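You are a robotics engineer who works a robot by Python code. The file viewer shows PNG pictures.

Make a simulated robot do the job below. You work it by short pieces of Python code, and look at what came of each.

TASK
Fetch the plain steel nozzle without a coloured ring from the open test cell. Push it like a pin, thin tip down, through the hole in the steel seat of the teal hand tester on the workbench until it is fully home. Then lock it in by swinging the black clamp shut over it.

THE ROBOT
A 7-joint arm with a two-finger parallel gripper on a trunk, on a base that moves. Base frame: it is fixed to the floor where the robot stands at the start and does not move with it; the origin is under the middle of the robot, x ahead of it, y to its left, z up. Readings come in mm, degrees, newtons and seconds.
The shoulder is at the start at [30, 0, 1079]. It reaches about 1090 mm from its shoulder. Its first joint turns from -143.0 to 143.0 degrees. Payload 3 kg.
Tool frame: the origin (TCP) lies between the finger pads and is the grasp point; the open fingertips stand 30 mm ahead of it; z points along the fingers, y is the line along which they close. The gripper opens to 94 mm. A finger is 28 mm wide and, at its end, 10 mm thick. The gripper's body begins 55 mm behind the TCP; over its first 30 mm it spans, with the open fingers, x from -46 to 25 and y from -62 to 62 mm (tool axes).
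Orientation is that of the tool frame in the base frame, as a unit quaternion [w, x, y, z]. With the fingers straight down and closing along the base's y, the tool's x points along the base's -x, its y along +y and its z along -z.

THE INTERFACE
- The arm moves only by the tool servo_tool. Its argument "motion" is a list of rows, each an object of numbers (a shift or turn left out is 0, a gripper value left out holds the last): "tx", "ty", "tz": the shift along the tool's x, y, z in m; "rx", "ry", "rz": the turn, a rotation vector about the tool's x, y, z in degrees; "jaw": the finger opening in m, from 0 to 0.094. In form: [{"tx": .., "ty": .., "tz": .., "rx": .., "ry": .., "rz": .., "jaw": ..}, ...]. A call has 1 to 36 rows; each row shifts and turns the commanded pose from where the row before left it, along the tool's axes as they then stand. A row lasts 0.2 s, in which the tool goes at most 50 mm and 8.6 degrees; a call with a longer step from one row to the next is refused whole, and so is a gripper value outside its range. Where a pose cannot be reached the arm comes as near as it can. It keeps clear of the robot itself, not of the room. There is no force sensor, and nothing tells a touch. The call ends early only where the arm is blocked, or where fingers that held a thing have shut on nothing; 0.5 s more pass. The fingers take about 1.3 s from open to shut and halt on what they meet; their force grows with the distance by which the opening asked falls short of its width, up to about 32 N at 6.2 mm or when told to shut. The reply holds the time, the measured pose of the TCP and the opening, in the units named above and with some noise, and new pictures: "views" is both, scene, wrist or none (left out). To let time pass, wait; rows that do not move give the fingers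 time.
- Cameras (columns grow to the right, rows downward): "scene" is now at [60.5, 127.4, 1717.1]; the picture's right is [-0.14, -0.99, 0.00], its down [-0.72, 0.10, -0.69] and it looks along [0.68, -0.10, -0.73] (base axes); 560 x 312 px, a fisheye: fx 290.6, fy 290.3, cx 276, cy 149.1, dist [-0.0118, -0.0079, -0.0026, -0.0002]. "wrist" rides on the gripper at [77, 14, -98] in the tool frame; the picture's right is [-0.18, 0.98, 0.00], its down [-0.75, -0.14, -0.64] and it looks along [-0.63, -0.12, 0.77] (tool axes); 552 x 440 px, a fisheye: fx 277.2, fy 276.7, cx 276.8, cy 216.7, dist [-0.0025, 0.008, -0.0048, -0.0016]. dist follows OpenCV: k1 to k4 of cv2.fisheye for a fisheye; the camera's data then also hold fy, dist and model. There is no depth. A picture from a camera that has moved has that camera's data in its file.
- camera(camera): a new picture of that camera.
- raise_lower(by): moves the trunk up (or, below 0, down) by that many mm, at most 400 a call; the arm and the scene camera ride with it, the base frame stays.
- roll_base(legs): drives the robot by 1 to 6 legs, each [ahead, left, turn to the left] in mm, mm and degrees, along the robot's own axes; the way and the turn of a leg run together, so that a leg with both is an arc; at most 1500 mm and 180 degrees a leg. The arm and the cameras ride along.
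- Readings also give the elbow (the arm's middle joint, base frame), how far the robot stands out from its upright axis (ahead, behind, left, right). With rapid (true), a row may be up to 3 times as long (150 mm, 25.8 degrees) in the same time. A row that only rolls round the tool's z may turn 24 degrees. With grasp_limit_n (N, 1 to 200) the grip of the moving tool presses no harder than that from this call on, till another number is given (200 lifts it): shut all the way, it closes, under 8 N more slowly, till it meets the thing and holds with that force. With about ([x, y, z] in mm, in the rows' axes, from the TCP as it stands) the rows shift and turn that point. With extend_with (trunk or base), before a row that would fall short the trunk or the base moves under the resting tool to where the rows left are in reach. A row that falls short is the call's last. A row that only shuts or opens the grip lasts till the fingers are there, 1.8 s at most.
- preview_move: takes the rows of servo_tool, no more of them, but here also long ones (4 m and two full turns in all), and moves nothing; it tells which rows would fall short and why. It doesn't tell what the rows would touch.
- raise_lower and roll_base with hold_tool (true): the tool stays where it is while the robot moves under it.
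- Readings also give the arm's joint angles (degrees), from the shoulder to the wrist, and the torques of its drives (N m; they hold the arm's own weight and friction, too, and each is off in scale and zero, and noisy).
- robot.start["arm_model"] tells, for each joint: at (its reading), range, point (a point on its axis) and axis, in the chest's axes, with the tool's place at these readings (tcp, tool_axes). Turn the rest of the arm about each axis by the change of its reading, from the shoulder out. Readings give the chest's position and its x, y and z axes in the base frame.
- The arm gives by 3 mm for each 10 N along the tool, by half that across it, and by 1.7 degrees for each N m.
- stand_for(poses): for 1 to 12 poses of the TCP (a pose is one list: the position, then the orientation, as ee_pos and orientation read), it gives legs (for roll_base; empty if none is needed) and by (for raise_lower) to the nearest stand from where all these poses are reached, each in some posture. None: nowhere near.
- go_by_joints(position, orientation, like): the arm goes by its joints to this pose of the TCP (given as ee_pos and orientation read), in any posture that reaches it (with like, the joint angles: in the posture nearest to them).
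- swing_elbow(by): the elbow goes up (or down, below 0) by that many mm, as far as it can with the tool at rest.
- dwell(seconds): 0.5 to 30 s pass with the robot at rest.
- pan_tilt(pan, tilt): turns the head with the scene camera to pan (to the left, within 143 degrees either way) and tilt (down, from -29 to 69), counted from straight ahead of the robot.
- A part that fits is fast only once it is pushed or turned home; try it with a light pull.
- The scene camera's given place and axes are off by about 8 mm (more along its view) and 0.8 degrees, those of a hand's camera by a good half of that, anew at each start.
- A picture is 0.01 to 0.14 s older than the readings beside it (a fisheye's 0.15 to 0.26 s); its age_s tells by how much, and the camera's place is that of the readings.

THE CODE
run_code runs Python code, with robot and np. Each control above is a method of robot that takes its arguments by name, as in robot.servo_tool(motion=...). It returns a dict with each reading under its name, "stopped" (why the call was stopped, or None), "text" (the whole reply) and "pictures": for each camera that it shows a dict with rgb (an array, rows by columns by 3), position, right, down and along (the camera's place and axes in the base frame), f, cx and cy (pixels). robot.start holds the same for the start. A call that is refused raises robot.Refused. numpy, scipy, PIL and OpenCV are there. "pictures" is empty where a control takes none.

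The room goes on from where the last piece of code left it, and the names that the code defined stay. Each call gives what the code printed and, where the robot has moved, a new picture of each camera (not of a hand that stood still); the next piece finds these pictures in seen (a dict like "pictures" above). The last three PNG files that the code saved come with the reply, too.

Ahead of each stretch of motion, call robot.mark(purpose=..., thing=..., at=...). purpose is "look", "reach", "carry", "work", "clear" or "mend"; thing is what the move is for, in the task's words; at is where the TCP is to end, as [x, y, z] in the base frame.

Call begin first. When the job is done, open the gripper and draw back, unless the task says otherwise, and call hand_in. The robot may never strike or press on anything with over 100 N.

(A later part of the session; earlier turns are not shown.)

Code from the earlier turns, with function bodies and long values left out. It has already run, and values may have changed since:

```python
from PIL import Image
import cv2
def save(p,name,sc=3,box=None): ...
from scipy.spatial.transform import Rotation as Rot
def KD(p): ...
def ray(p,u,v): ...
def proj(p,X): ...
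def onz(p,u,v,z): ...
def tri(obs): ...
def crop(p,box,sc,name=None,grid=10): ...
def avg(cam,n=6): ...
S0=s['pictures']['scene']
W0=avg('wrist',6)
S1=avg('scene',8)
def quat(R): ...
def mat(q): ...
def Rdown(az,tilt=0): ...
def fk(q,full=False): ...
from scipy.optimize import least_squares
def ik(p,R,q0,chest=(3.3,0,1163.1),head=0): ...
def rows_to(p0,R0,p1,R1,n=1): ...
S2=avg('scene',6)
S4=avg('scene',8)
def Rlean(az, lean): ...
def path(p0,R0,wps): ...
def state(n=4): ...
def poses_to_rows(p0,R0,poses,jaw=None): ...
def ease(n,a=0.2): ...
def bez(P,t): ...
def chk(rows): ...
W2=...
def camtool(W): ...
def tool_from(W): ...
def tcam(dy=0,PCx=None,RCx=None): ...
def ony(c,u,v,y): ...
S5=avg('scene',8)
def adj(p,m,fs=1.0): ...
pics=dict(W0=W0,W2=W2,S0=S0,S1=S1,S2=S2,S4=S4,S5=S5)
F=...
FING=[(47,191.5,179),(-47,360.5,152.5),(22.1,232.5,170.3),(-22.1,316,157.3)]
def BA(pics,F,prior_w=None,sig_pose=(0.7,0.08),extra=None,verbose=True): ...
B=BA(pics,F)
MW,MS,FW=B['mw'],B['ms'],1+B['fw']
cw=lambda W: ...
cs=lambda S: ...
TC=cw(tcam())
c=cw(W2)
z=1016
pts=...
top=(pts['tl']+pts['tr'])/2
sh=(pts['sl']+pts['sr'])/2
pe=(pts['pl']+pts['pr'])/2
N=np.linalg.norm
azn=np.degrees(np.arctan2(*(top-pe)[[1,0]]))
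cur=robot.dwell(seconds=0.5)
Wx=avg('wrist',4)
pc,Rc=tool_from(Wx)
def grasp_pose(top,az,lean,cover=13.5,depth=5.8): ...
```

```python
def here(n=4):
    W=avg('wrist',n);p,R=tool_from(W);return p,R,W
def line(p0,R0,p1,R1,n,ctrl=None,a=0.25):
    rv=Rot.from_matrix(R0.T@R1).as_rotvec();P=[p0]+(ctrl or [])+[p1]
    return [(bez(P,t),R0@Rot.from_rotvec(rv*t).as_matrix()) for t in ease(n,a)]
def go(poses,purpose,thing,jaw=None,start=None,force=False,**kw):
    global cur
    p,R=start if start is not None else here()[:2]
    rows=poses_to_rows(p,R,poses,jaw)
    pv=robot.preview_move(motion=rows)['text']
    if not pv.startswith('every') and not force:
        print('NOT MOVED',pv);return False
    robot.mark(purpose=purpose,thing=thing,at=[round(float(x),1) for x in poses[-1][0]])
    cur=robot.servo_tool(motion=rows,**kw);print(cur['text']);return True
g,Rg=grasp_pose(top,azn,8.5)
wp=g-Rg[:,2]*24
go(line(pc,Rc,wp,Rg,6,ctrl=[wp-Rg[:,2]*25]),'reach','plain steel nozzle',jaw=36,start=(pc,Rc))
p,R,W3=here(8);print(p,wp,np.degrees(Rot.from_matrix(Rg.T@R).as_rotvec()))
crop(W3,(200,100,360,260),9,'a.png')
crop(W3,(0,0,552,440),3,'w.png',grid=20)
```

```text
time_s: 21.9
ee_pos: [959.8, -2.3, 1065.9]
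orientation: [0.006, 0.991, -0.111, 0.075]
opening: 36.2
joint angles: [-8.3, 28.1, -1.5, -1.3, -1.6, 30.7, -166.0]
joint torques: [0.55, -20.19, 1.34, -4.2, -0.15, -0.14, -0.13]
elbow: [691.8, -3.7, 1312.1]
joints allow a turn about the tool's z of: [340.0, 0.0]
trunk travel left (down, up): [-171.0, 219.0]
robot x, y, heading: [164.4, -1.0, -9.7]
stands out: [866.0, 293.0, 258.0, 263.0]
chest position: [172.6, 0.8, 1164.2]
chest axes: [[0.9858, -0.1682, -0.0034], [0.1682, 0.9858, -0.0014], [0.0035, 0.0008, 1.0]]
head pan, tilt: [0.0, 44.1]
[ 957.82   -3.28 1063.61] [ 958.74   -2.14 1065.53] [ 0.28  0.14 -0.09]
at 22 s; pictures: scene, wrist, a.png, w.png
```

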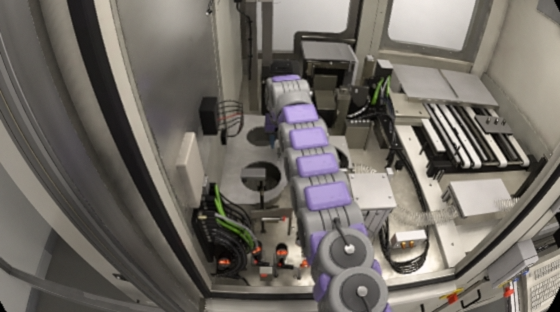

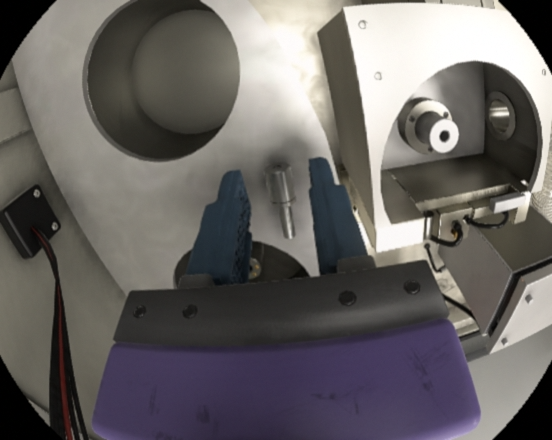

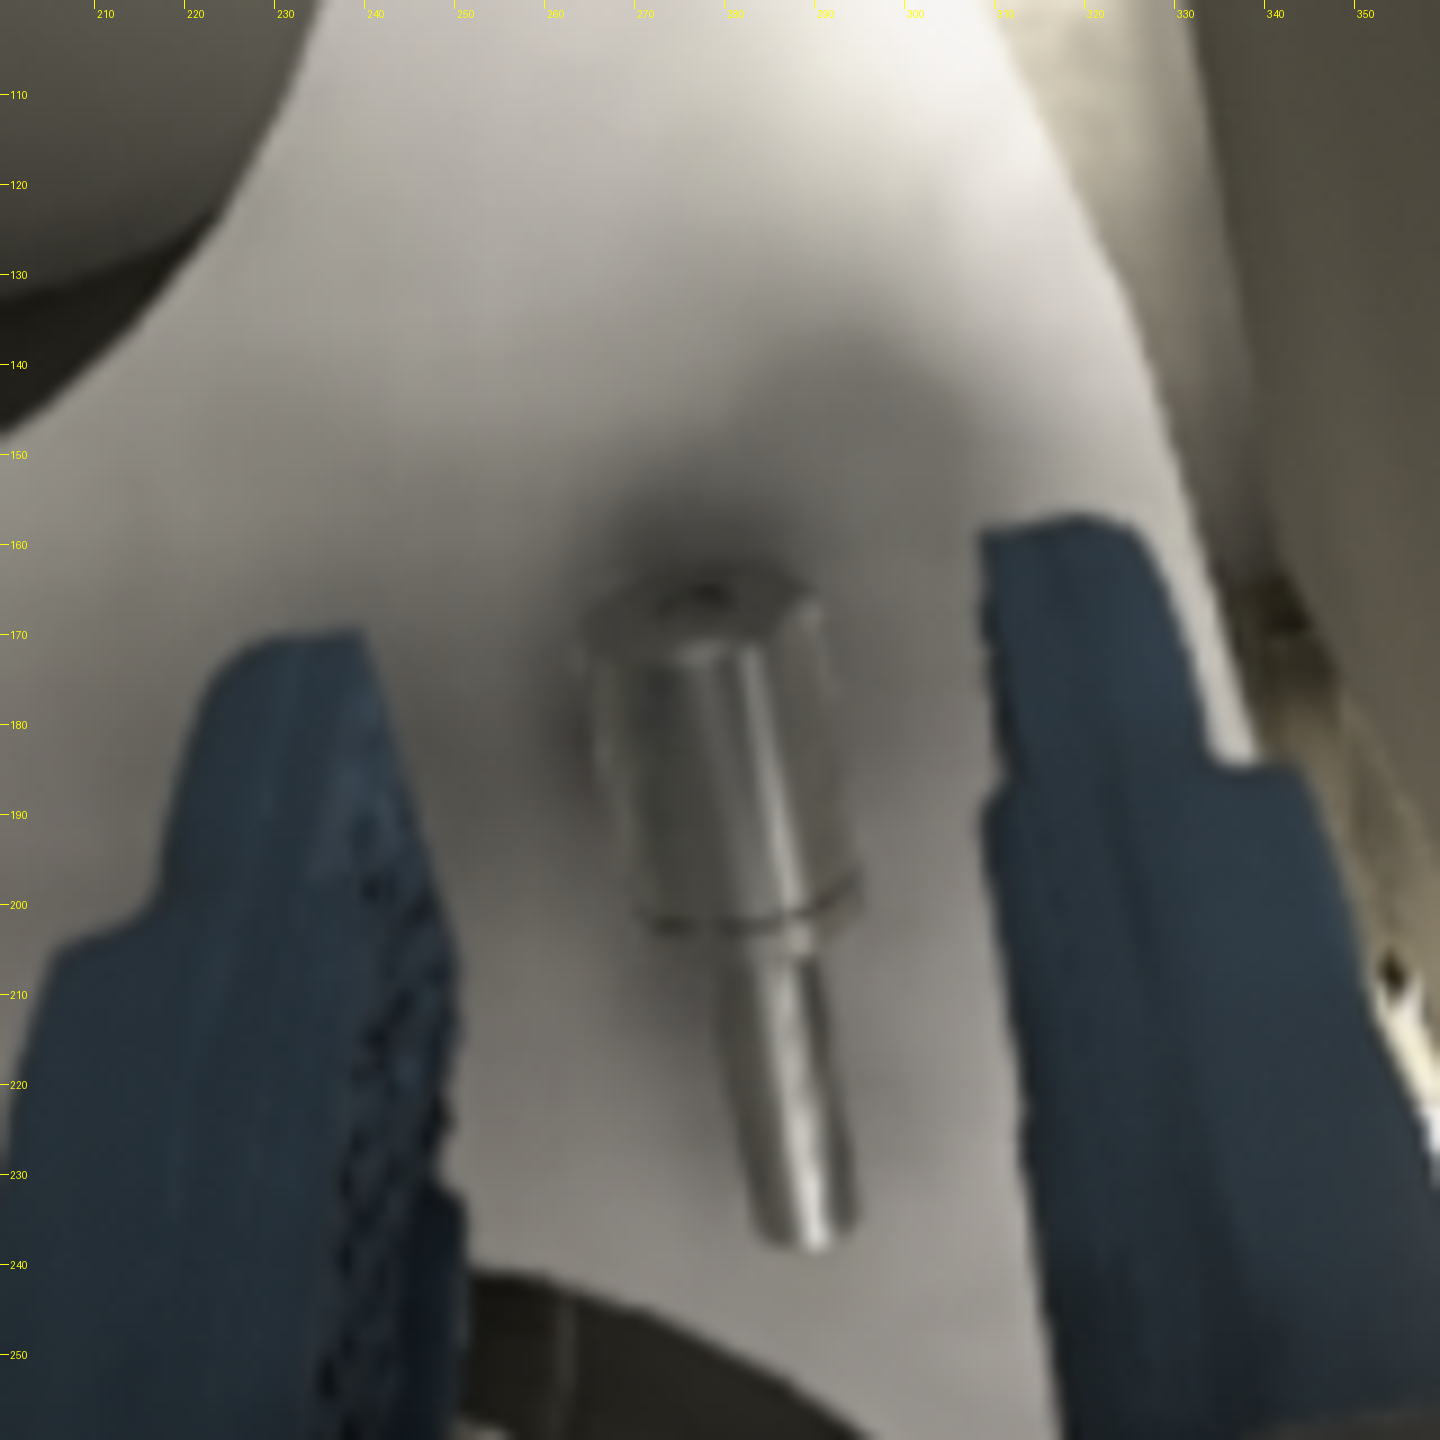

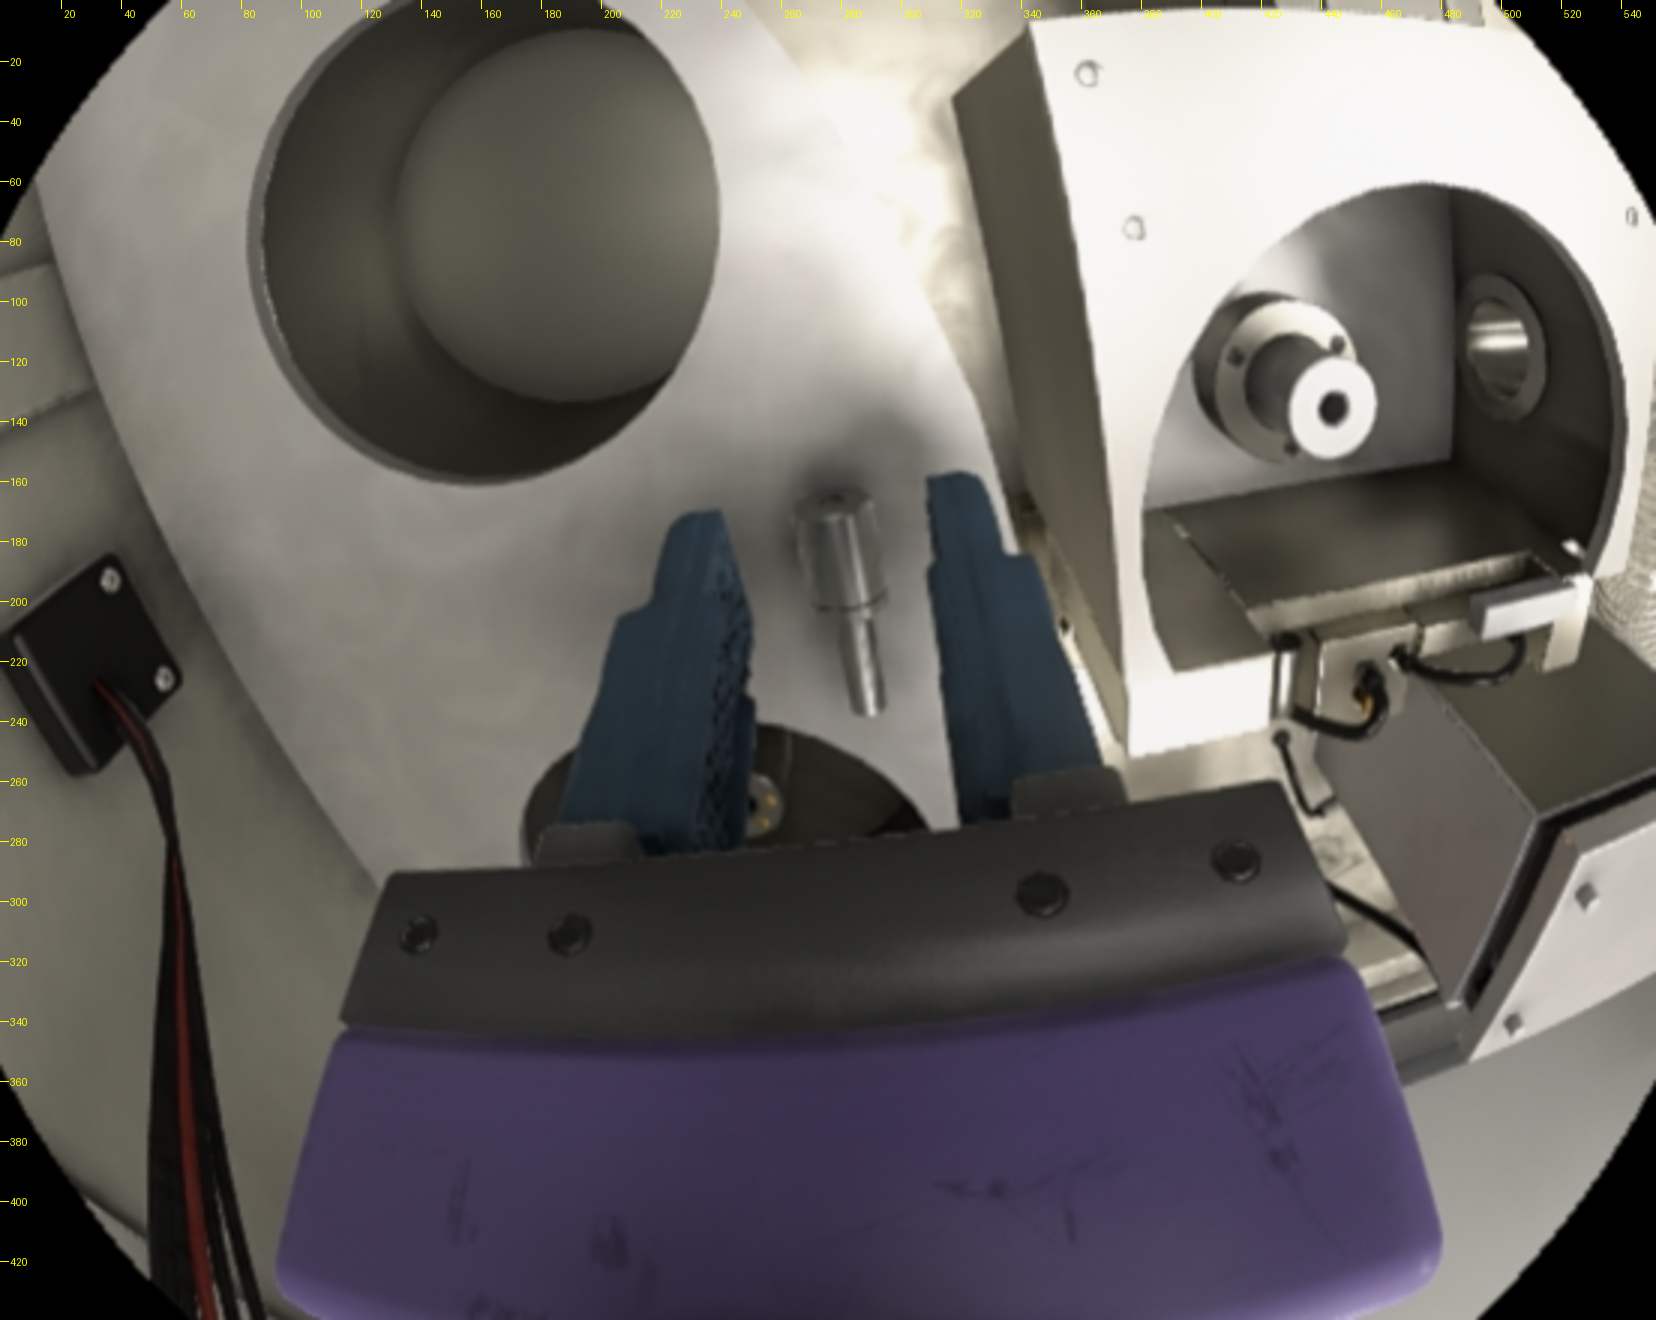

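```python
from scipy.ndimage import map_coordinates,gaussian_filter
def ortho(c,ctr,half,res,z,az=0):
    a=np.radians(az);e1=np.array([np.sin(a),-np.cos(a),0]);e2=-np.array([np.cos(a),np.sin(a),0])
    t=np.arange(-half,half+1e-6,res);U,V=np.meshgrid(t,t)
    X=np.array([ctr[0],ctr[1],z])+U[...,None]*e1+V[...,None]*e2
    uv=proj(c,X)
    return np.stack([map_coordinates(np.asarray(c['rgb'],float)[...,k],[uv[...,1],uv[...,0]],order=3) for k in range(3)],-1),X
def match(ca,uva,cb,uvb,half=8):
    X,_=tri([(ca,*uva),(cb,*uvb)]);z=X[2];Xa=onz(ca,*uva,z);Xb=onz(cb,*uvb,z)
    A,_=ortho(ca,Xa,half,0.1,z);Bm,G=ortho(cb,Xb,half+2.5,0.1,z)
    m=cv2.matchTemplate(Bm.mean(2).astype('f4'),A.mean(2).astype('f4'),cv2.TM_CCOEFF_NORMED)
    i,j=np.unravel_index(m.argmax(),m.shape);k=A.shape[0]//2
    return tuple(proj(cb,G[i+k,j+k])),m.max()
pics['W3']=W3
F['sens1']=dict(W2=(66,125.5));F['sens2']=dict(W2=(79,155));F['fl1']=dict(W2=(389.9,74.1));F['pk1']=dict(W2=(257.2,201.5));F['pk2']=dict(W2=(254.7,209.6));F['hose2']=dict(W2=(416.7,202.8))
for n,uv,h in[('screw',(377.5,75.5),6),('screw2',(543.5,71.7),6),('disc',(444,135.5),16),('pin2',(528.5,298),8),('pin',(503.5,341),8),('sens1',(36.3,193),4),('sens2',(54.5,225.7),4),('fl1',(412,118.3),5),('pk1',(256.5,266.7),3.5),('pk2',(255,274),3.5),('hose2',(427,245.3),8)]:
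    uvm,sc=match(cw(W2),F[n]['W2'],cw(W3),uv,h);F[n]['W3']=uvm;print(n,np.round(uvm,1),round(sc,2))
F['top']=dict(W2=(272.85,93.0),W3=(277.2,167.3))
B=BA(pics,F,verbose=False);print(B['mw'],B['X']['top'],B['X']['tip'],B['X']['body'])
c2,c3=B['cams']['W2'],B['cams']['W3'];print(c3['position']-cw(W3)['position'])
def rim(c,ctr,r,z,angs,w=5,sign=1):
    out=[];G=np.asarray(c['rgb'],float).mean(2)
    for a in np.radians(angs):
        t=np.arange(-w,w,0.1);X=np.array([ctr[0],ctr[1],z])+np.outer(r+t,[np.cos(a),np.sin(a),0]);uv=proj(c,X)
        if uv[:,1].min()<2 or uv[:,0].min()<2: continue
        v=map_coordinates(G,[uv[:,1],uv[:,0]],order=3);d=sign*np.gradient(gaussian_filter(v,2));out.append(uv[d.argmax()])
    return np.array(out)
def circ(P):
    A=np.c_[2*P[:,:2],np.ones(len(P))];x=np.linalg.lstsq(A,(P[:,:2]**2).sum(1),rcond=None)[0];return x[:2],np.sqrt(x[2]+x[0]**2+x[1]**2)
ct,rr_=circ(np.array([onz(c3,*uv,1007) for uv in[(239.5,70),(160,162),(82,80),(215,140),(105,20)]]));print(ct,rr_)
e2=rim(c2,ct,rr_,1007,range(0,360,4));e3=rim(c3,ct,rr_,1007,range(0,360,4))
def f(x):
    return np.array([N(onz(c,*uv,x[3])[:2]-x[:2])-x[2] for c,e in((c2,e2),(c3,e3)) for uv in e])
sol=least_squares(f,[*ct,rr_,1007],loss='soft_l1',f_scale=0.2);print(sol.x,np.median(abs(sol.fun)))
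im=np.hstack([ortho(c,[975,10],110,0.3,sol.x[3])[0] for c in(c2,c3)]);Image.fromarray(im.clip(0,255).astype('u1')).save('a.png')
```

```text
screw [377.8  75.9] 0.81
screw2 [543.4  72.1] 0.81
disc [443.9 135.7] 0.97
pin2 [528.6 298.6] 0.84
pin [504.4 341.3] 0.92
sens1 [ 35.9 192.7] 0.86
sens2 [ 54.1 225.7] 0.88
fl1 [411.8 118.5] 0.97
pk1 [256.7 266. ] 0.96
pk2 [254.6 273.7] 0.96
hose2 [426.6 245.2] 0.99
[-2.04 -3.41 -4.7   0.28  0.6  -0.33] [ 966.19   -4.39 1015.81] [ 913.11    7.99 1016.38] [ 953.91   -1.02 1013.49]
[ 1.94 -0.31  1.39]
[1051.03   46.3 ] 57.76542210688979
[1052.01   46.45   57.54 1006.84] 0.11012946727628403
at 22 s; pictures: a.png
```

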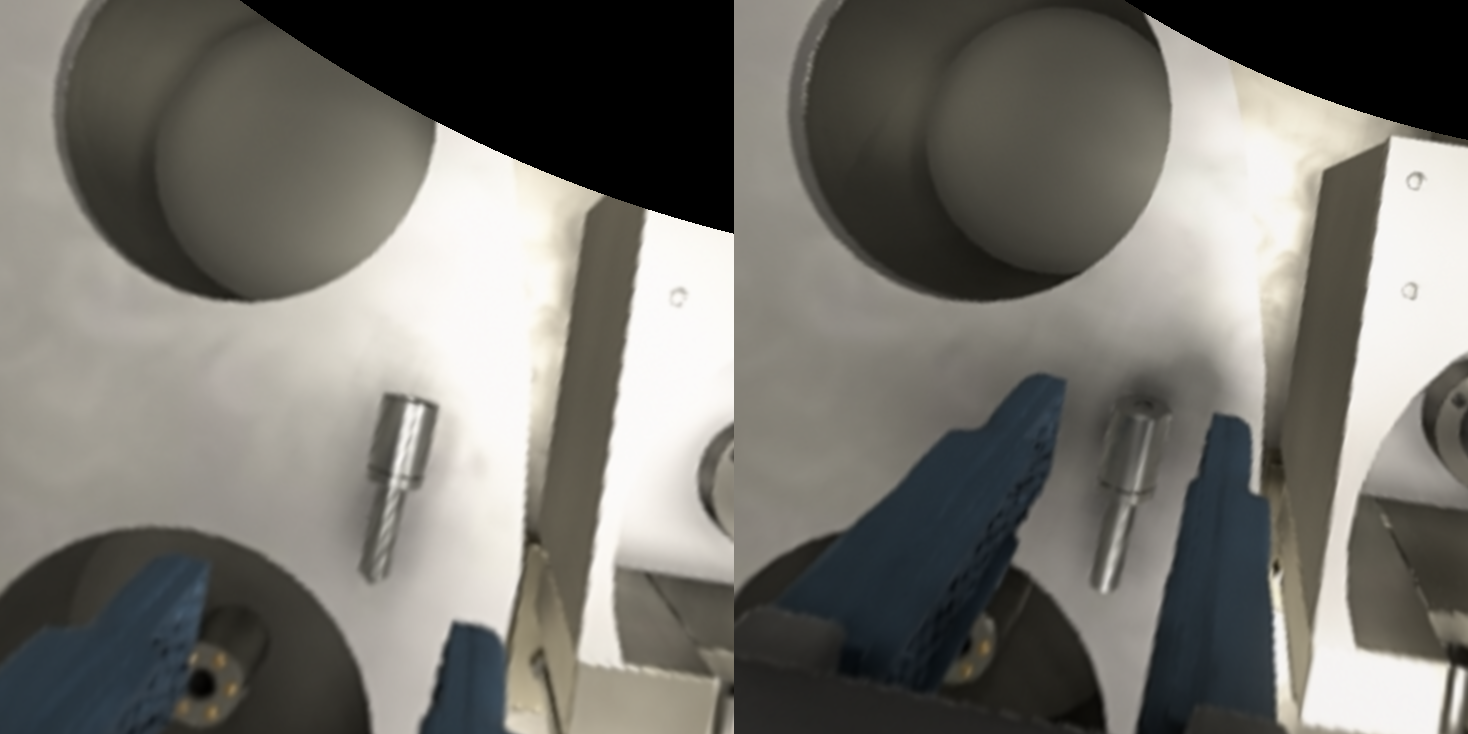

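```python
MW,MS,FW=B['mw'],B['ms'],1+B['fw'];TC=cw(tcam());print(TC['position'],B['cx'])
def Acam(c): return np.stack([c['right'],c['down'],c['along']],1)
def tool_of(c):
    R=Acam(c)@Acam(TC).T;return c['position']-R@TC['position'],R
pt,Rt=tool_of(c3);print(pt,p)
top=np.array([966.2,-4.3,1015.5])
g,Rg=grasp_pose(top,-12.9,8.5,cover=14.5,depth=6.3);print(g)
ok=go(line(pt,Rt,g,Rg,5),'reach','plain steel nozzle',start=(pt,Rt))
p,R,W4=here(8);print(p)
c4=cw(W4)
print('pred top',proj(c4,top),'screw',proj(c4,B['X']['screw']),'disc',proj(c4,B['X']['disc']))
crop(W4,(200,130,360,290),9,'a.png')
crop(W4,(0,0,552,440),3,'w.png',grid=20)
```

```text
[ 82.91  13.43 -99.41] 0.8506791621640222
[ 958.8    -3.41 1064.57] [ 957.82   -3.28 1063.61]
[ 961.06   -3.12 1040.79]
time_s: 23.2
ee_pos: [959.9, -1.8, 1041.3]
orientation: [0.007, 0.991, -0.111, 0.073]
opening: 36.2
joint angles: [-8.0, 28.4, -1.7, -0.7, -1.7, 29.7, -165.7]
joint torques: [0.94, -12.53, 0.92, -2.65, -0.07, 1.82, -0.13]
elbow: [693.0, -0.5, 1299.6]
joints allow a turn about the tool's z of: [340.0, 0.0]
trunk travel left (down, up): [-171.0, 219.0]
robot x, y, heading: [164.4, -1.0, -9.7]
stands out: [867.0, 293.0, 258.0, 263.0]
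chest position: [172.5, 0.8, 1164.3]
chest axes: [[0.9858, -0.1681, -0.0032], [0.1681, 0.9858, -0.0014], [0.0034, 0.0008, 1.0]]
head pan, tilt: [0.0, 44.1]
[ 957.83   -1.9  1040.46]
pred top [277.22 180.55] screw [392.8   75.57] disc [457.5 141.2]
at 23 s; pictures: scene, wrist, a.png, w.png
```

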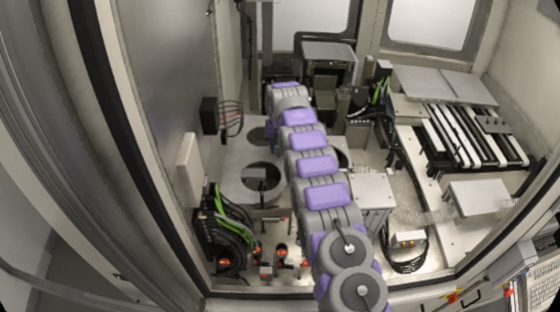

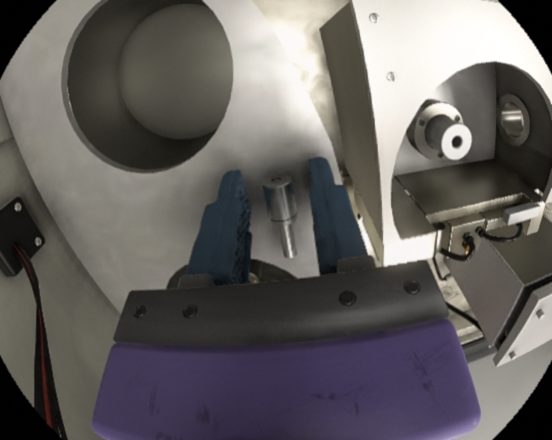

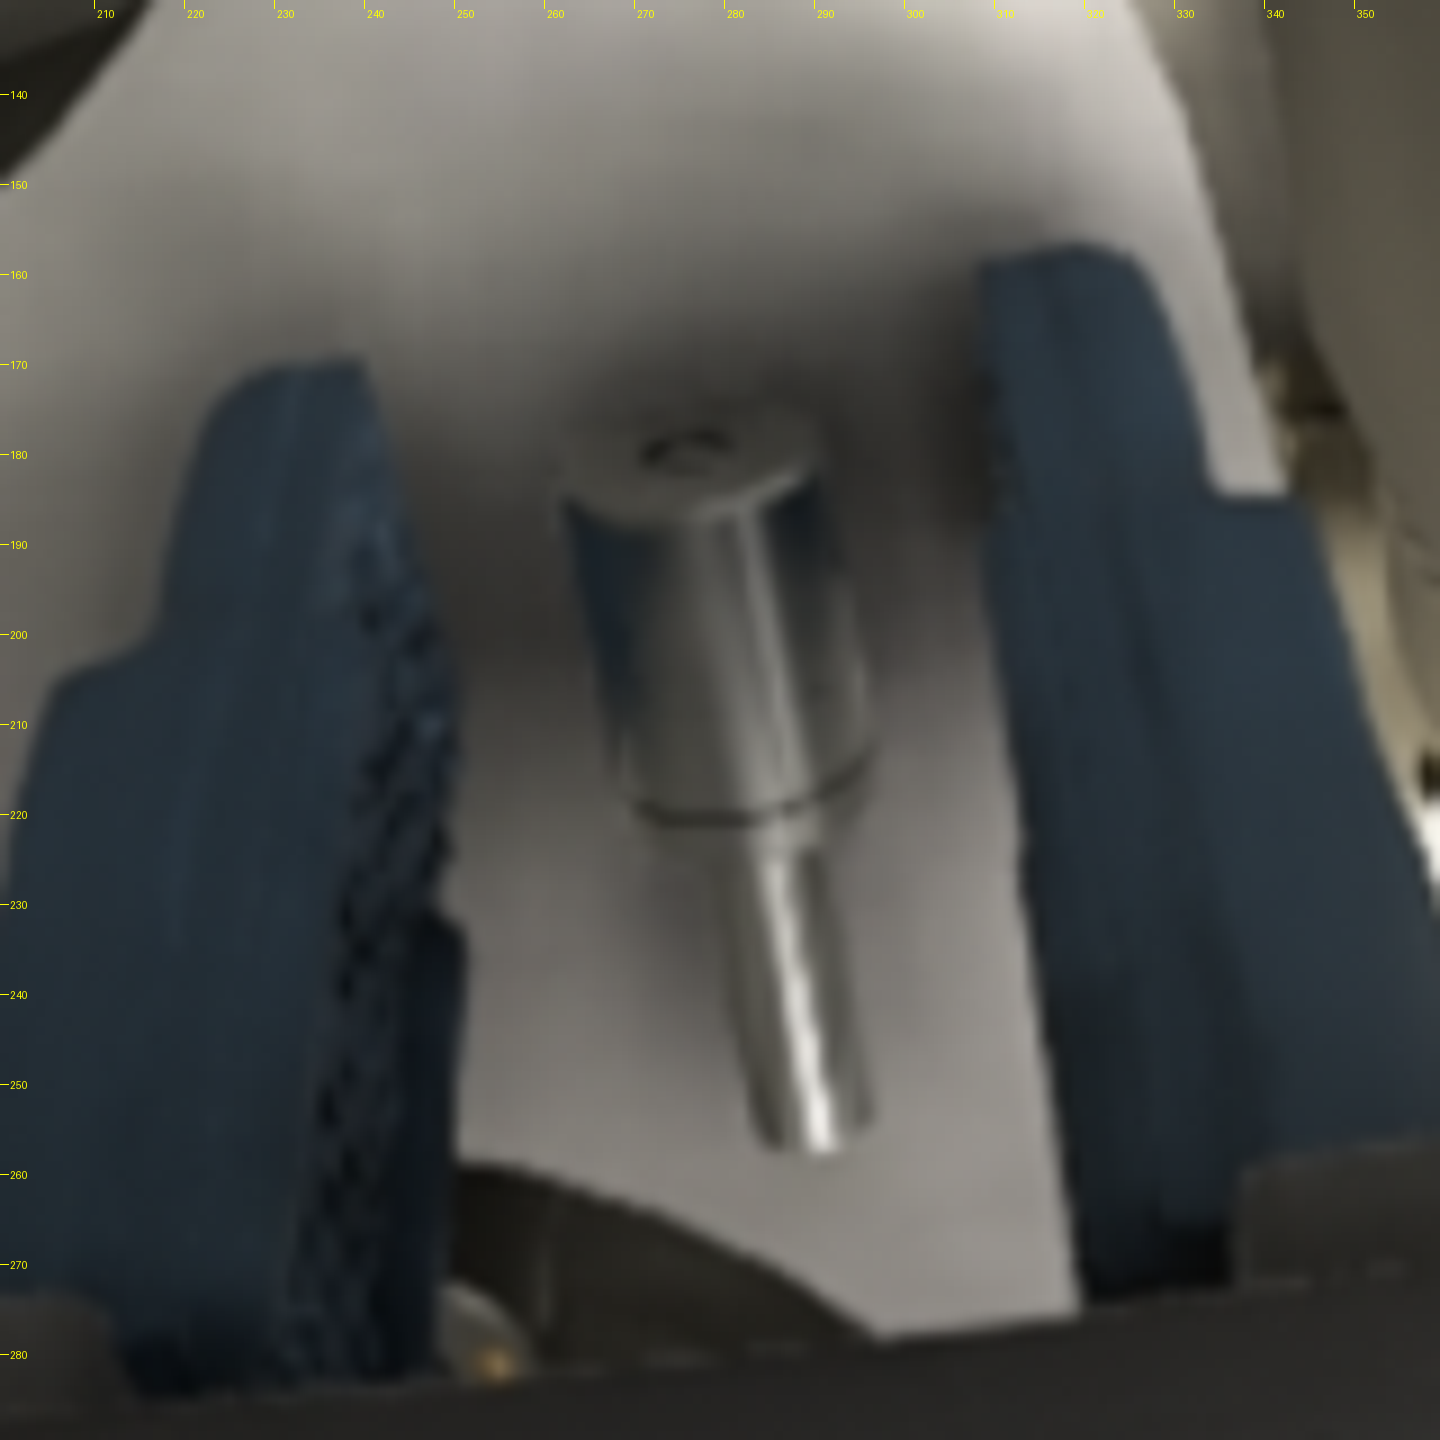

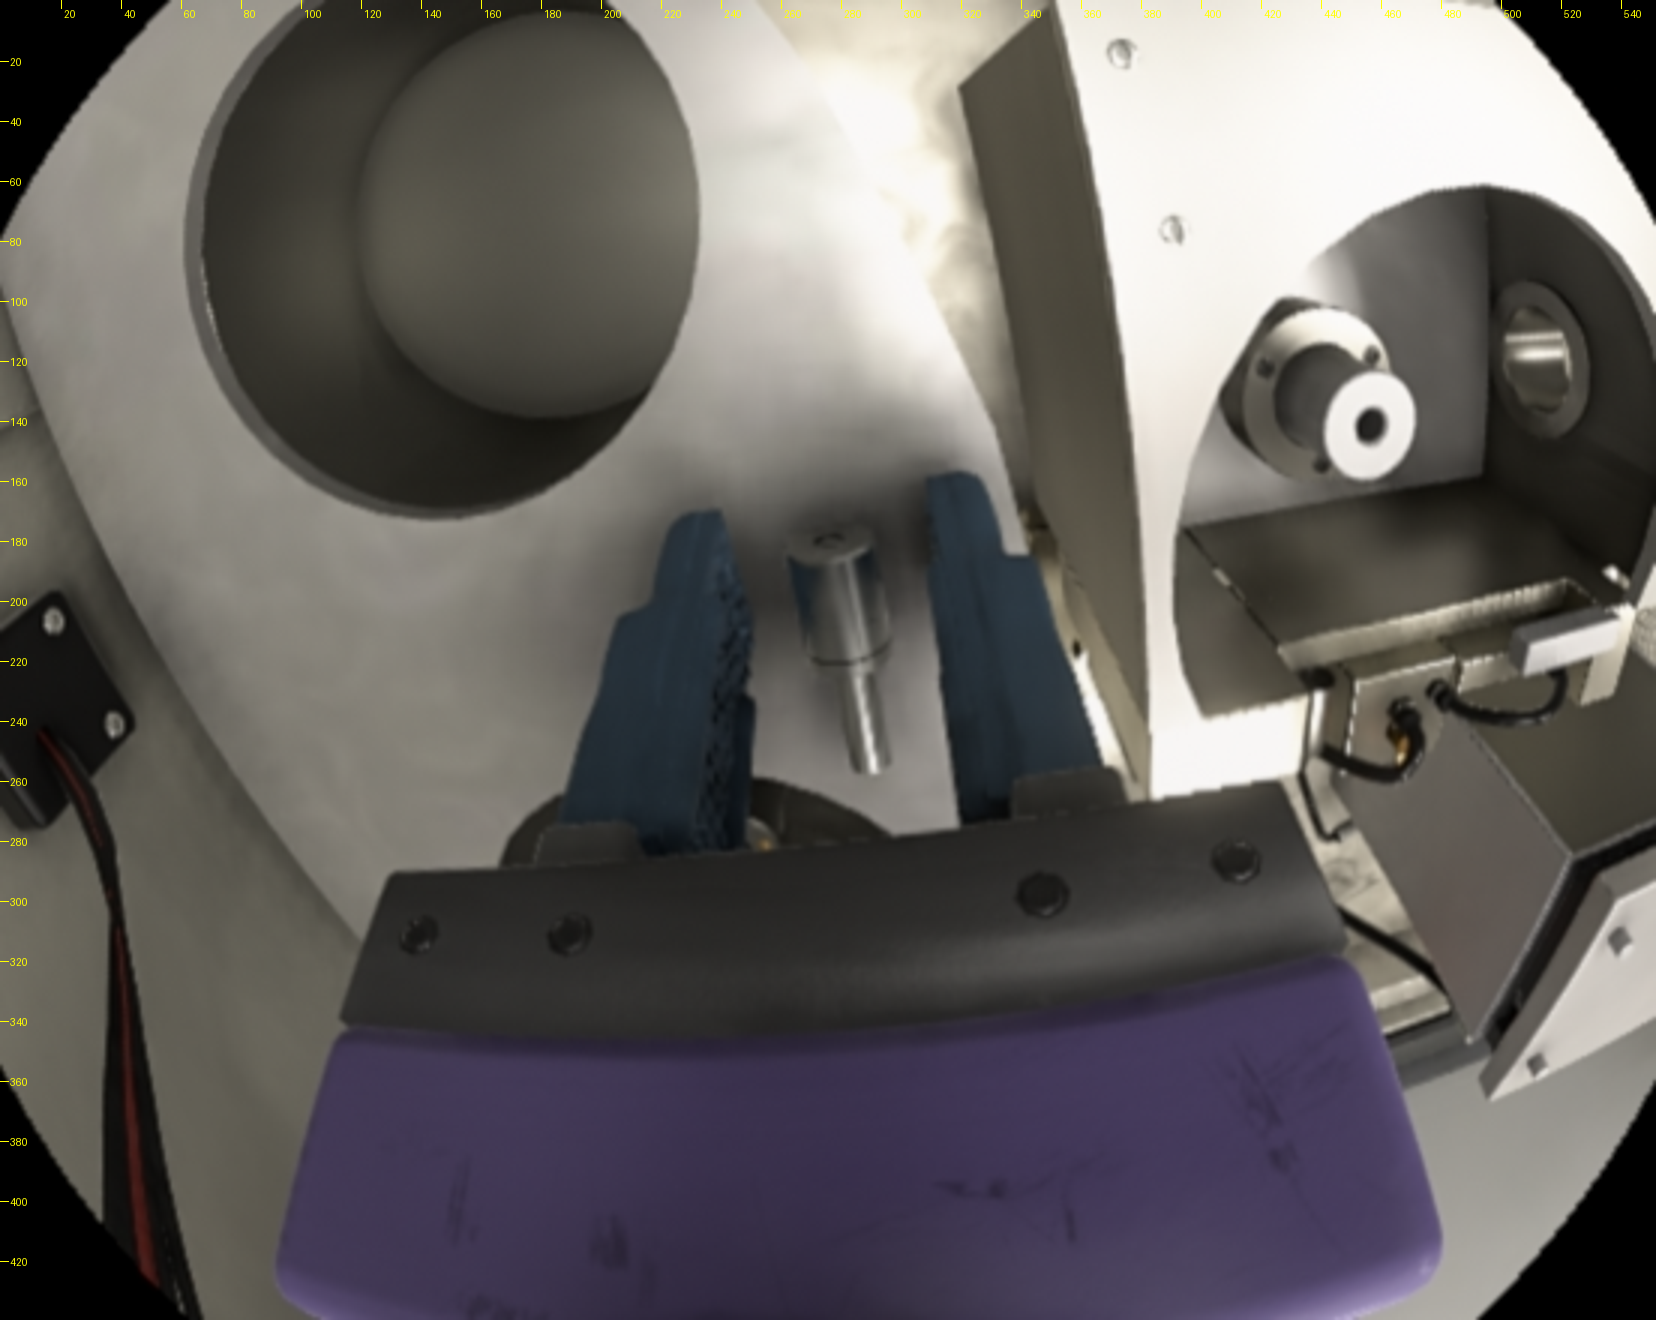

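```python
robot.mark(purpose="reach",thing="plain steel nozzle",at=[960,-2,1042])
cur=robot.servo_tool(motion=[dict(tz=-0.001,jaw=0.0),dict(jaw=0.0)]);print(cur['text'])
p,R,W5=here(8);print(p)
crop(W5,(200,130,360,290),9,'a.png')
```

```text
time_s: 23.9
ee_pos: [961.3, -2.8, 1041.5]
orientation: [0.008, 0.991, -0.11, 0.073]
opening: 15.5
joint angles: [-8.0, 28.9, -1.7, -1.4, -1.8, 30.2, -165.7]
joint torques: [0.88, -19.18, 1.0, -4.78, -0.04, 0.1, -0.07]
elbow: [695.0, -2.2, 1296.3]
joints allow a turn about the tool's z of: [340.0, 0.0]
trunk travel left (down, up): [-171.0, 219.0]
robot x, y, heading: [164.3, -1.0, -9.7]
stands out: [869.0, 293.0, 258.0, 263.0]
chest position: [172.6, 0.8, 1164.2]
chest axes: [[0.9858, -0.1682, -0.0034], [0.1682, 0.9858, -0.0014], [0.0036, 0.0008, 1.0]]
head pan, tilt: [0.0, 44.1]
[ 960.79   -3.23 1040.37]
at 24 s; pictures: scene, wrist, a.png
```

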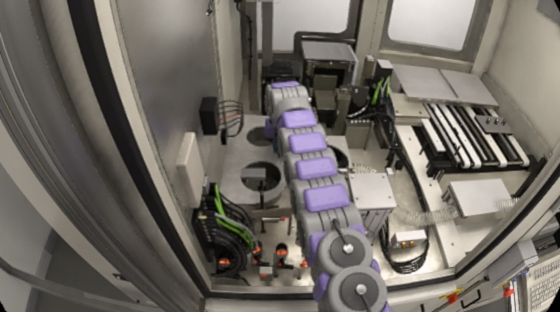

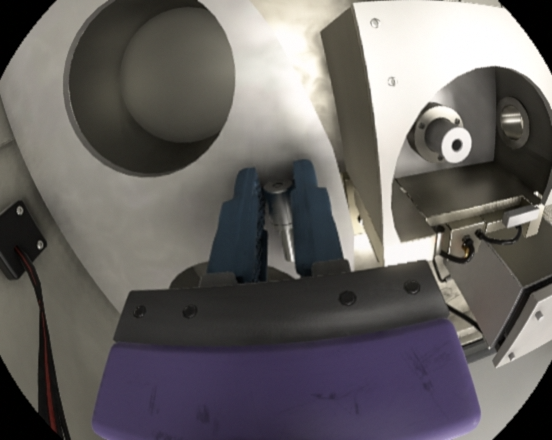

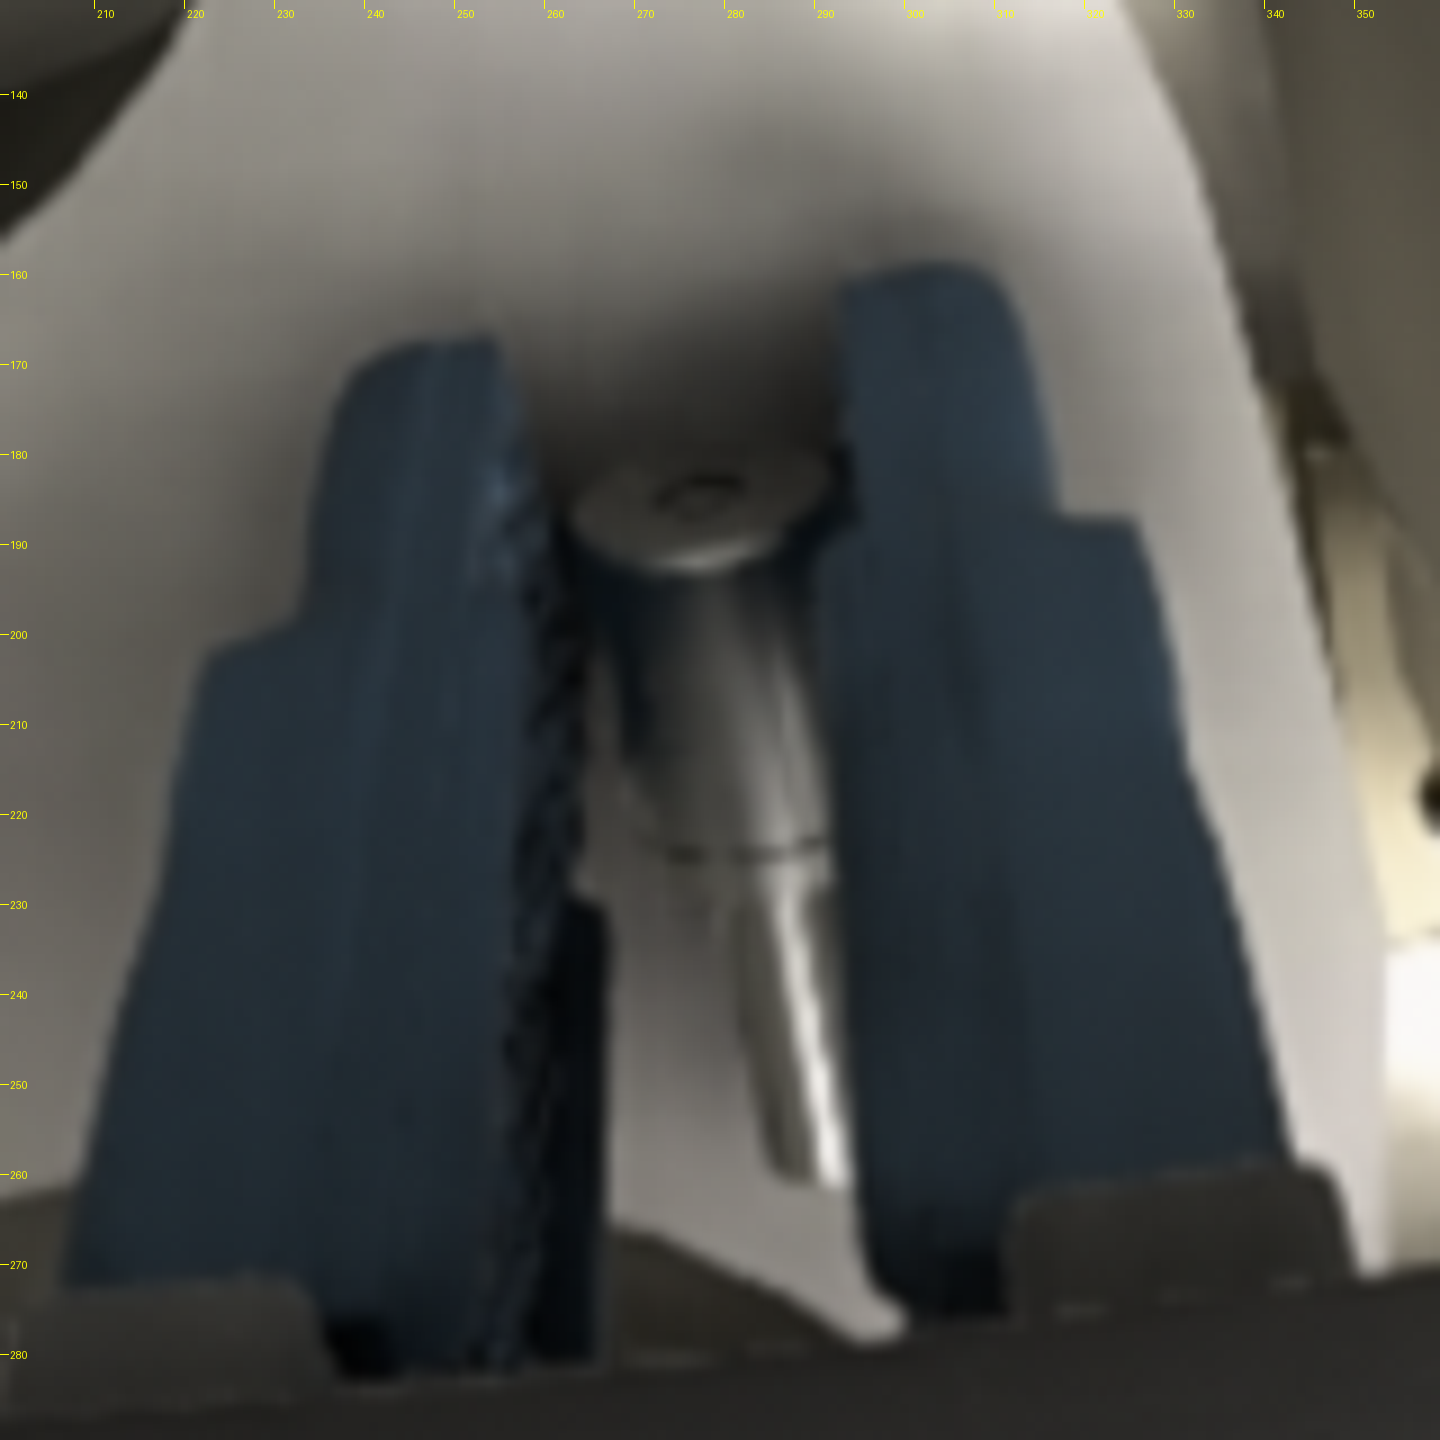

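```python
c5=cw(W5);p5,R5=tool_of(c5)
t_top=R5.T@(onz(c5,277.3,184.8,1015.3)-p5);print('top in tool',t_top)
t_ax=R5.T@np.array([-np.cos(np.radians(-12.9)),-np.sin(np.radians(-12.9)),0]);print(t_ax, proj(TC,t_top+t_ax*51),proj(TC,t_top+t_ax*22))
def Rins(az,axis=None):
    # tool nearly level, camera on top, nozzle axis straight down
    a=np.radians(az);z=np.array([np.cos(a),np.sin(a),0]);x=np.array([0,0,1.]);R=np.stack([x,np.cross(z,x),z],1)
    axis=t_ax if axis is None else axis
    v=np.cross(axis,[-1,0,0]);return R@Rot.from_rotvec(v/N(v)*np.arcsin(N(v))).as_matrix()
print(Rins(0)@t_ax)
for cz in(1163,1050):
  for d in(680,760,840):
    for az in(-25,-15,15):
      for z in (990,1180):
        q,e=ik([d,0,z],Rins(az),[0,15,0,20,0,-15,-160],chest=(5,0,cz));print(cz,d,az,z,q.round(0),round(e,1))
```

```text
top in tool [ 2.42  0.11 25.7 ]
[-0.99 -0.   -0.15] [290.72 257.25] [283.68 219.03]
[-0.  0. -1.]
1163 680 -25 990 [   6.   26.   -9.   21.   32.  -26. -172.] 100.5
1163 680 -25 1180 [  17.   13.  -36.   24.   70.  -16. -172.] 47.2
1163 680 -15 990 [ -59.   32.   36.    7.    0.  -13. -172.] 22.0
1163 680 -15 1180 [  21.   13.  -36.   22.   62.  -16. -172.] 16.9
1163 680 15 990 [   7.   28.   -3.   17.  -16.  -23. -172.] 0.0
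1163 680 15 1180 [   9.   18.   -8.   24.   -9.  -24. -166.] 0.0
1163 760 -25 990 [ -48.   32.   30.    5.    2.   -9. -172.] 82.5
1163 760 -25 1180 [  23.   14.  -32.   21.   58.  -14. -172.] 97.0
1163 760 -15 990 [ -44.   33.   27.    4.    1.   -9. -172.] 40.8
1163 760 -15 1180 [  24.   15.  -29.   20.   45.  -15. -172.] 66.1
1163 760 15 990 [   6.   30.   -3.    9.  -21.  -16. -164.] 0.0
1163 760 15 1180 [   9.   20.   -7.   18.  -14.  -18. -163.] 0.0
1163 840 -25 990 [ -31.   32.   21.    2.   -0.   -6. -172.] 111.8
1163 840 -25 1180 [ -45.   27.   28.   -1.  -16.    1. -172.] 72.5
1163 840 -15 990 [ -24.   33.   16.    1.   -2.   -6. -172.] 74.1
1163 840 -15 1180 [ -39.   28.   25.   -1.  -13.    0. -172.] 29.4
1163 840 15 990 [   4.   33.   -3.    2.  -32.   -8. -150.] 40.4
1163 840 15 1180 [  11.   24.   -8.    9.  -22.  -10. -154.] 0.0
1050 680 -25 990 [  19.   17.  -33.   23.   64.  -19. -172.] 65.3
1050 680 -25 1180 [  15.    7.  -36.   25.   69.  -11. -172.] 35.7
1050 680 -15 990 [  23.   18.  -33.   22.   56.  -19. -172.] 40.2
1050 680 -15 1180 [  16.    9.  -34.   23.   60.  -12. -172.] 0.0
1050 680 15 990 [   9.   22.   -7.   21.  -11.  -24. -170.] 0.0
1050 680 15 1180 [   8.   13.   -8.   25.  -12.  -21. -160.] 0.0
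1050 760 -25 990 [  20.   18.  -25.   21.   47.  -18. -172.] 113.9
1050 760 -25 1180 [  24.    8.  -36.   21.   64.   -9. -172.] 82.1
1050 760 -15 990 [  20.   20.  -21.   19.   31.  -18. -172.] 85.1
1050 760 -15 1180 [  26.    9.  -33.   19.   54.  -10. -172.] 47.2
1050 760 15 990 [   9.   24.   -6.   16.  -15.  -18. -165.] 0.0
1050 760 15 1180 [   9.   15.   -8.   19.  -15.  -15. -157.] 0.0
1050 840 -25 990 [ -41.   29.   26.    0.   -9.   -2. -172.] 86.8
1050 840 -25 1180 [  24.   12.  -24.   18.   39.   -9. -172.] 131.6
1050 840 -15 990 [ -35.   30.   22.    0.   -8.   -3. -172.] 44.5
1050 840 -15 1180 [ -20.   30.    8.   -8.  -40.   10. -148.] 0.0
1050 840 15 990 [   8.   29.   -5.    4.  -30.   -9. -150.] 0.0
1050 840 15 1180 [  12.   19.  -10.   12.  -22.   -9. -148.] 0.0
at 24 s; pictures: none, as the robot has not moved
```

```python
hd=-9.7;CH=np.array([171,0.5,1163.]);Cz=Rot.from_euler('z',hd,degrees=True).as_matrix()
p,R,_=here()
pA=np.array([905,0,1165.]);RA=Rlean(-14,14)
qA,e=ik(pA,RA,[-8,22,-1,6,-2,28,-165],CH,hd);print(qA,e)
pB=np.array([164,-1,0])+Cz@np.array([590,-190,1215]);RB=Rins(hd+2)
qB,e=ik(pB,RB,[20,15,0,25,-15,-22,-160],CH,hd);print(qB,e)
def fkw(q):
    a,b=fk(q);U,_,Vt=np.linalg.svd(b);return CH+Cz@a,Cz@U@Vt
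seg1=[(bez([p,p-R[:,2]*45+[-4,1,0],[935,1,1145],pA],t),R@Rot.from_rotvec(Rot.from_matrix(R.T@RA).as_rotvec()*t**2).as_matrix()) for t in (0.04,0.14,0.3,0.5,0.75,1.0)]
dA=pA-fkw(qA)[0]
seg2=[]
n=17;wt=np.minimum(1,np.minimum((np.arange(n)+2)/3.5,(n-np.arange(n))/4));ts=np.cumsum(wt)/wt.sum()
for t in ts:
    a,b=fkw(qA+(qB-qA)*t);a=a+dA*(1-t);seg2.append((bez([pA,[850,-20,1215],[760,-200,1222],pB],t),b));print(a,seg2[-1][0])
rows=poses_to_rows(p,R,seg1+seg2);print(chk(rows));print(robot.preview_move(motion=rows)['text'])
```

```text
[  -9.13   19.84   -1.73    4.15   -2.18   30.18 -163.68] 0.00012319646748321016
[  27.42   16.27   -5.94   27.59  -19.04  -27.27 -166.18] 0.0002218668212824941
[ 914.57  -18.41 1156.95] [ 898.53   -2.99 1170.55]
[ 926.2   -46.45 1146.35] [ 888.32   -9.92 1178.2 ]
[ 935.54  -79.19 1136.25] [ 875.72  -21.38 1186.11]
[ 940.26 -111.18 1128.63] [ 862.52  -36.04 1193.  ]
[ 940.42 -141.68 1123.51] [ 848.86  -53.45 1198.9 ]
[ 936.11 -170.04 1120.83] [ 834.89  -73.16 1203.88]
[ 927.5  -195.74 1120.57] [ 820.75  -94.7  1207.99]
[ 914.78 -218.41 1122.69] [ 806.57 -117.62 1211.27]
[ 898.17 -237.79 1127.15] [ 792.51 -141.47 1213.79]
[ 877.94 -253.78 1133.95] [ 778.7  -165.8  1215.59]
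[ 854.32 -266.41 1143.13] [ 765.28 -190.14 1216.72]
[ 827.59 -275.83 1154.73] [ 752.39 -214.04 1217.24]
[ 798.02 -282.28 1168.8 ] [ 740.18 -237.06 1217.2 ]
[ 765.9  -286.09 1185.38] [ 728.79 -258.72 1216.66]
[ 740.31 -287.44 1199.48] [ 720.87 -273.81 1215.95]
[ 722.59 -287.72 1209.67] [ 715.92 -283.21 1215.34]
[ 713.55 -287.69 1215.  ] [ 713.55 -287.69 1215.  ]
(np.float64(35.008097001016), np.float64(6.1317003590830295))
would fall short: row 20 (row 20: joint 4, 7 at its end (1 is at the shoulder); short by 26.0 mm and 6.0 degrees; another posture of the arm reaches the last pose; with extend_with the robot looks for a place from which the rows are in reach)
at 24 s; pictures: scene, wrist
```

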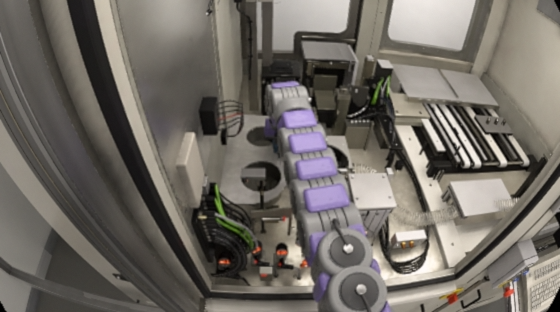

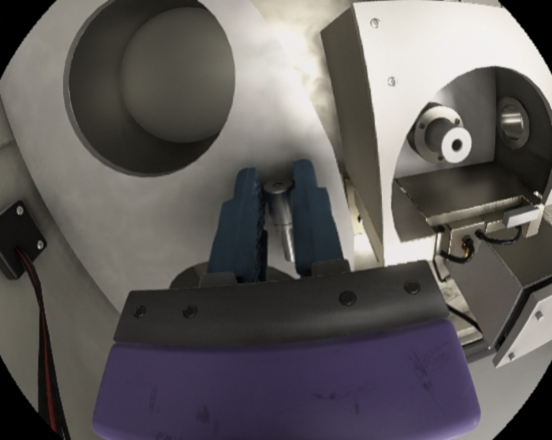

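```python
def mk(rel,azr,bulge):
    pB=np.array([164,-1,0])+Cz@np.array(rel);RB=Rins(hd+azr)
    qB,e=ik(pB,RB,[20,15,0,25,-15,-22,-160],CH,hd)
    seg=[]
    for t in ts:
        a,b=fkw(qA+(qB-qA)*t);seg.append((bez([pA,[870+bulge/2,-20,1205],pB+[40+bulge,80,5],pB],t),b))
    return seg,qB
for rel,azr,bulge in[([620,-190,1215],4,30),([650,-190,1215],4,20),([650,-190,1215],10,20),([680,-190,1215],4,10),([680,-190,1215],10,10)]:
    seg,qB=mk(rel,azr,bulge);rows=poses_to_rows(p,R,seg1+seg);print(rel,azr,qB.round(0),chk(rows),robot.preview_move(motion=rows)['text'][:130])
```

```text
[620, -190, 1215] 4 [  27.   17.   -6.   26.  -21.  -25. -164.] (np.float64(35.008097001016), np.float64(6.219785173198767)) every row is in reach
[650, -190, 1215] 4 [  25.   17.   -5.   24.  -21.  -23. -162.] (np.float64(35.008097001016), np.float64(6.228611024226912)) every row is in reach
[650, -190, 1215] 10 [  28.   17.   -7.   24.  -27.  -24. -158.] (np.float64(35.008097001016), np.float64(6.5541034732322965)) every row is in reach
[680, -190, 1215] 4 [  24.   17.   -5.   22.  -22.  -21. -161.] (np.float64(35.008097001016), np.float64(6.246894563452312)) every row is in reach
[680, -190, 1215] 10 [  27.   18.   -7.   22.  -27.  -22. -156.] (np.float64(35.008097001016), np.float64(6.591837155843839)) every row is in reach
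at 24 s; pictures: scene, wrist
```

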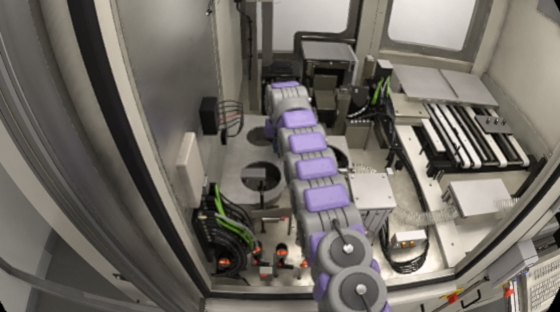

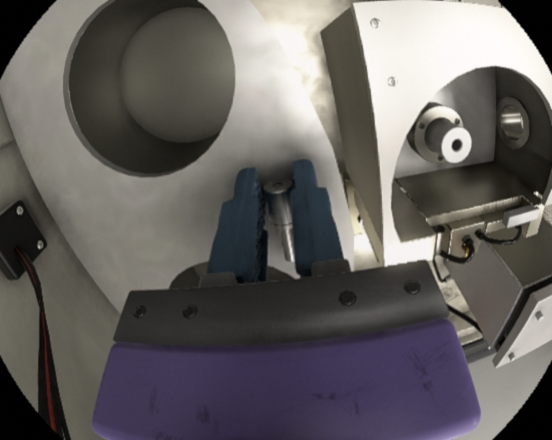

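```python
seg,qB=mk([630,-180,1215],7,30)
go(seg1+seg,'carry','plain steel nozzle',start=(p,R))
p,R,W6=here(8);print(p,R@t_ax)
crop(W6,(200,130,360,290),9,'a.png')
```

```text
time_s: 29.6
ee_pos: [754.7, -282.0, 1218.0]
orientation: [0.021, 0.653, -0.013, 0.757]
opening: 15.5
joint angles: [35.0, 12.2, -23.1, 34.7, -3.4, -36.2, -145.0]
joint torques: [0.37, -13.1, 4.03, -2.98, 1.5, -1.26, -0.14]
elbow: [503.1, -134.6, 1368.2]
joints allow a turn about the tool's z of: [360.0, -40.0]
trunk travel left (down, up): [-171.0, 219.0]
robot x, y, heading: [164.3, -1.0, -9.7]
stands out: [658.0, 293.0, 258.0, 269.0]
chest position: [171.2, -1.4, 1161.7]
chest axes: [[0.9858, -0.1682, -0.0022], [0.1682, 0.9858, 0.0004], [0.0021, -0.0008, 1.0]]
head pan, tilt: [0.0, 44.1]
[ 754.39 -282.22 1218.05] [ 0. -0. -1.]
at 30 s; pictures: scene, wrist, a.png
```

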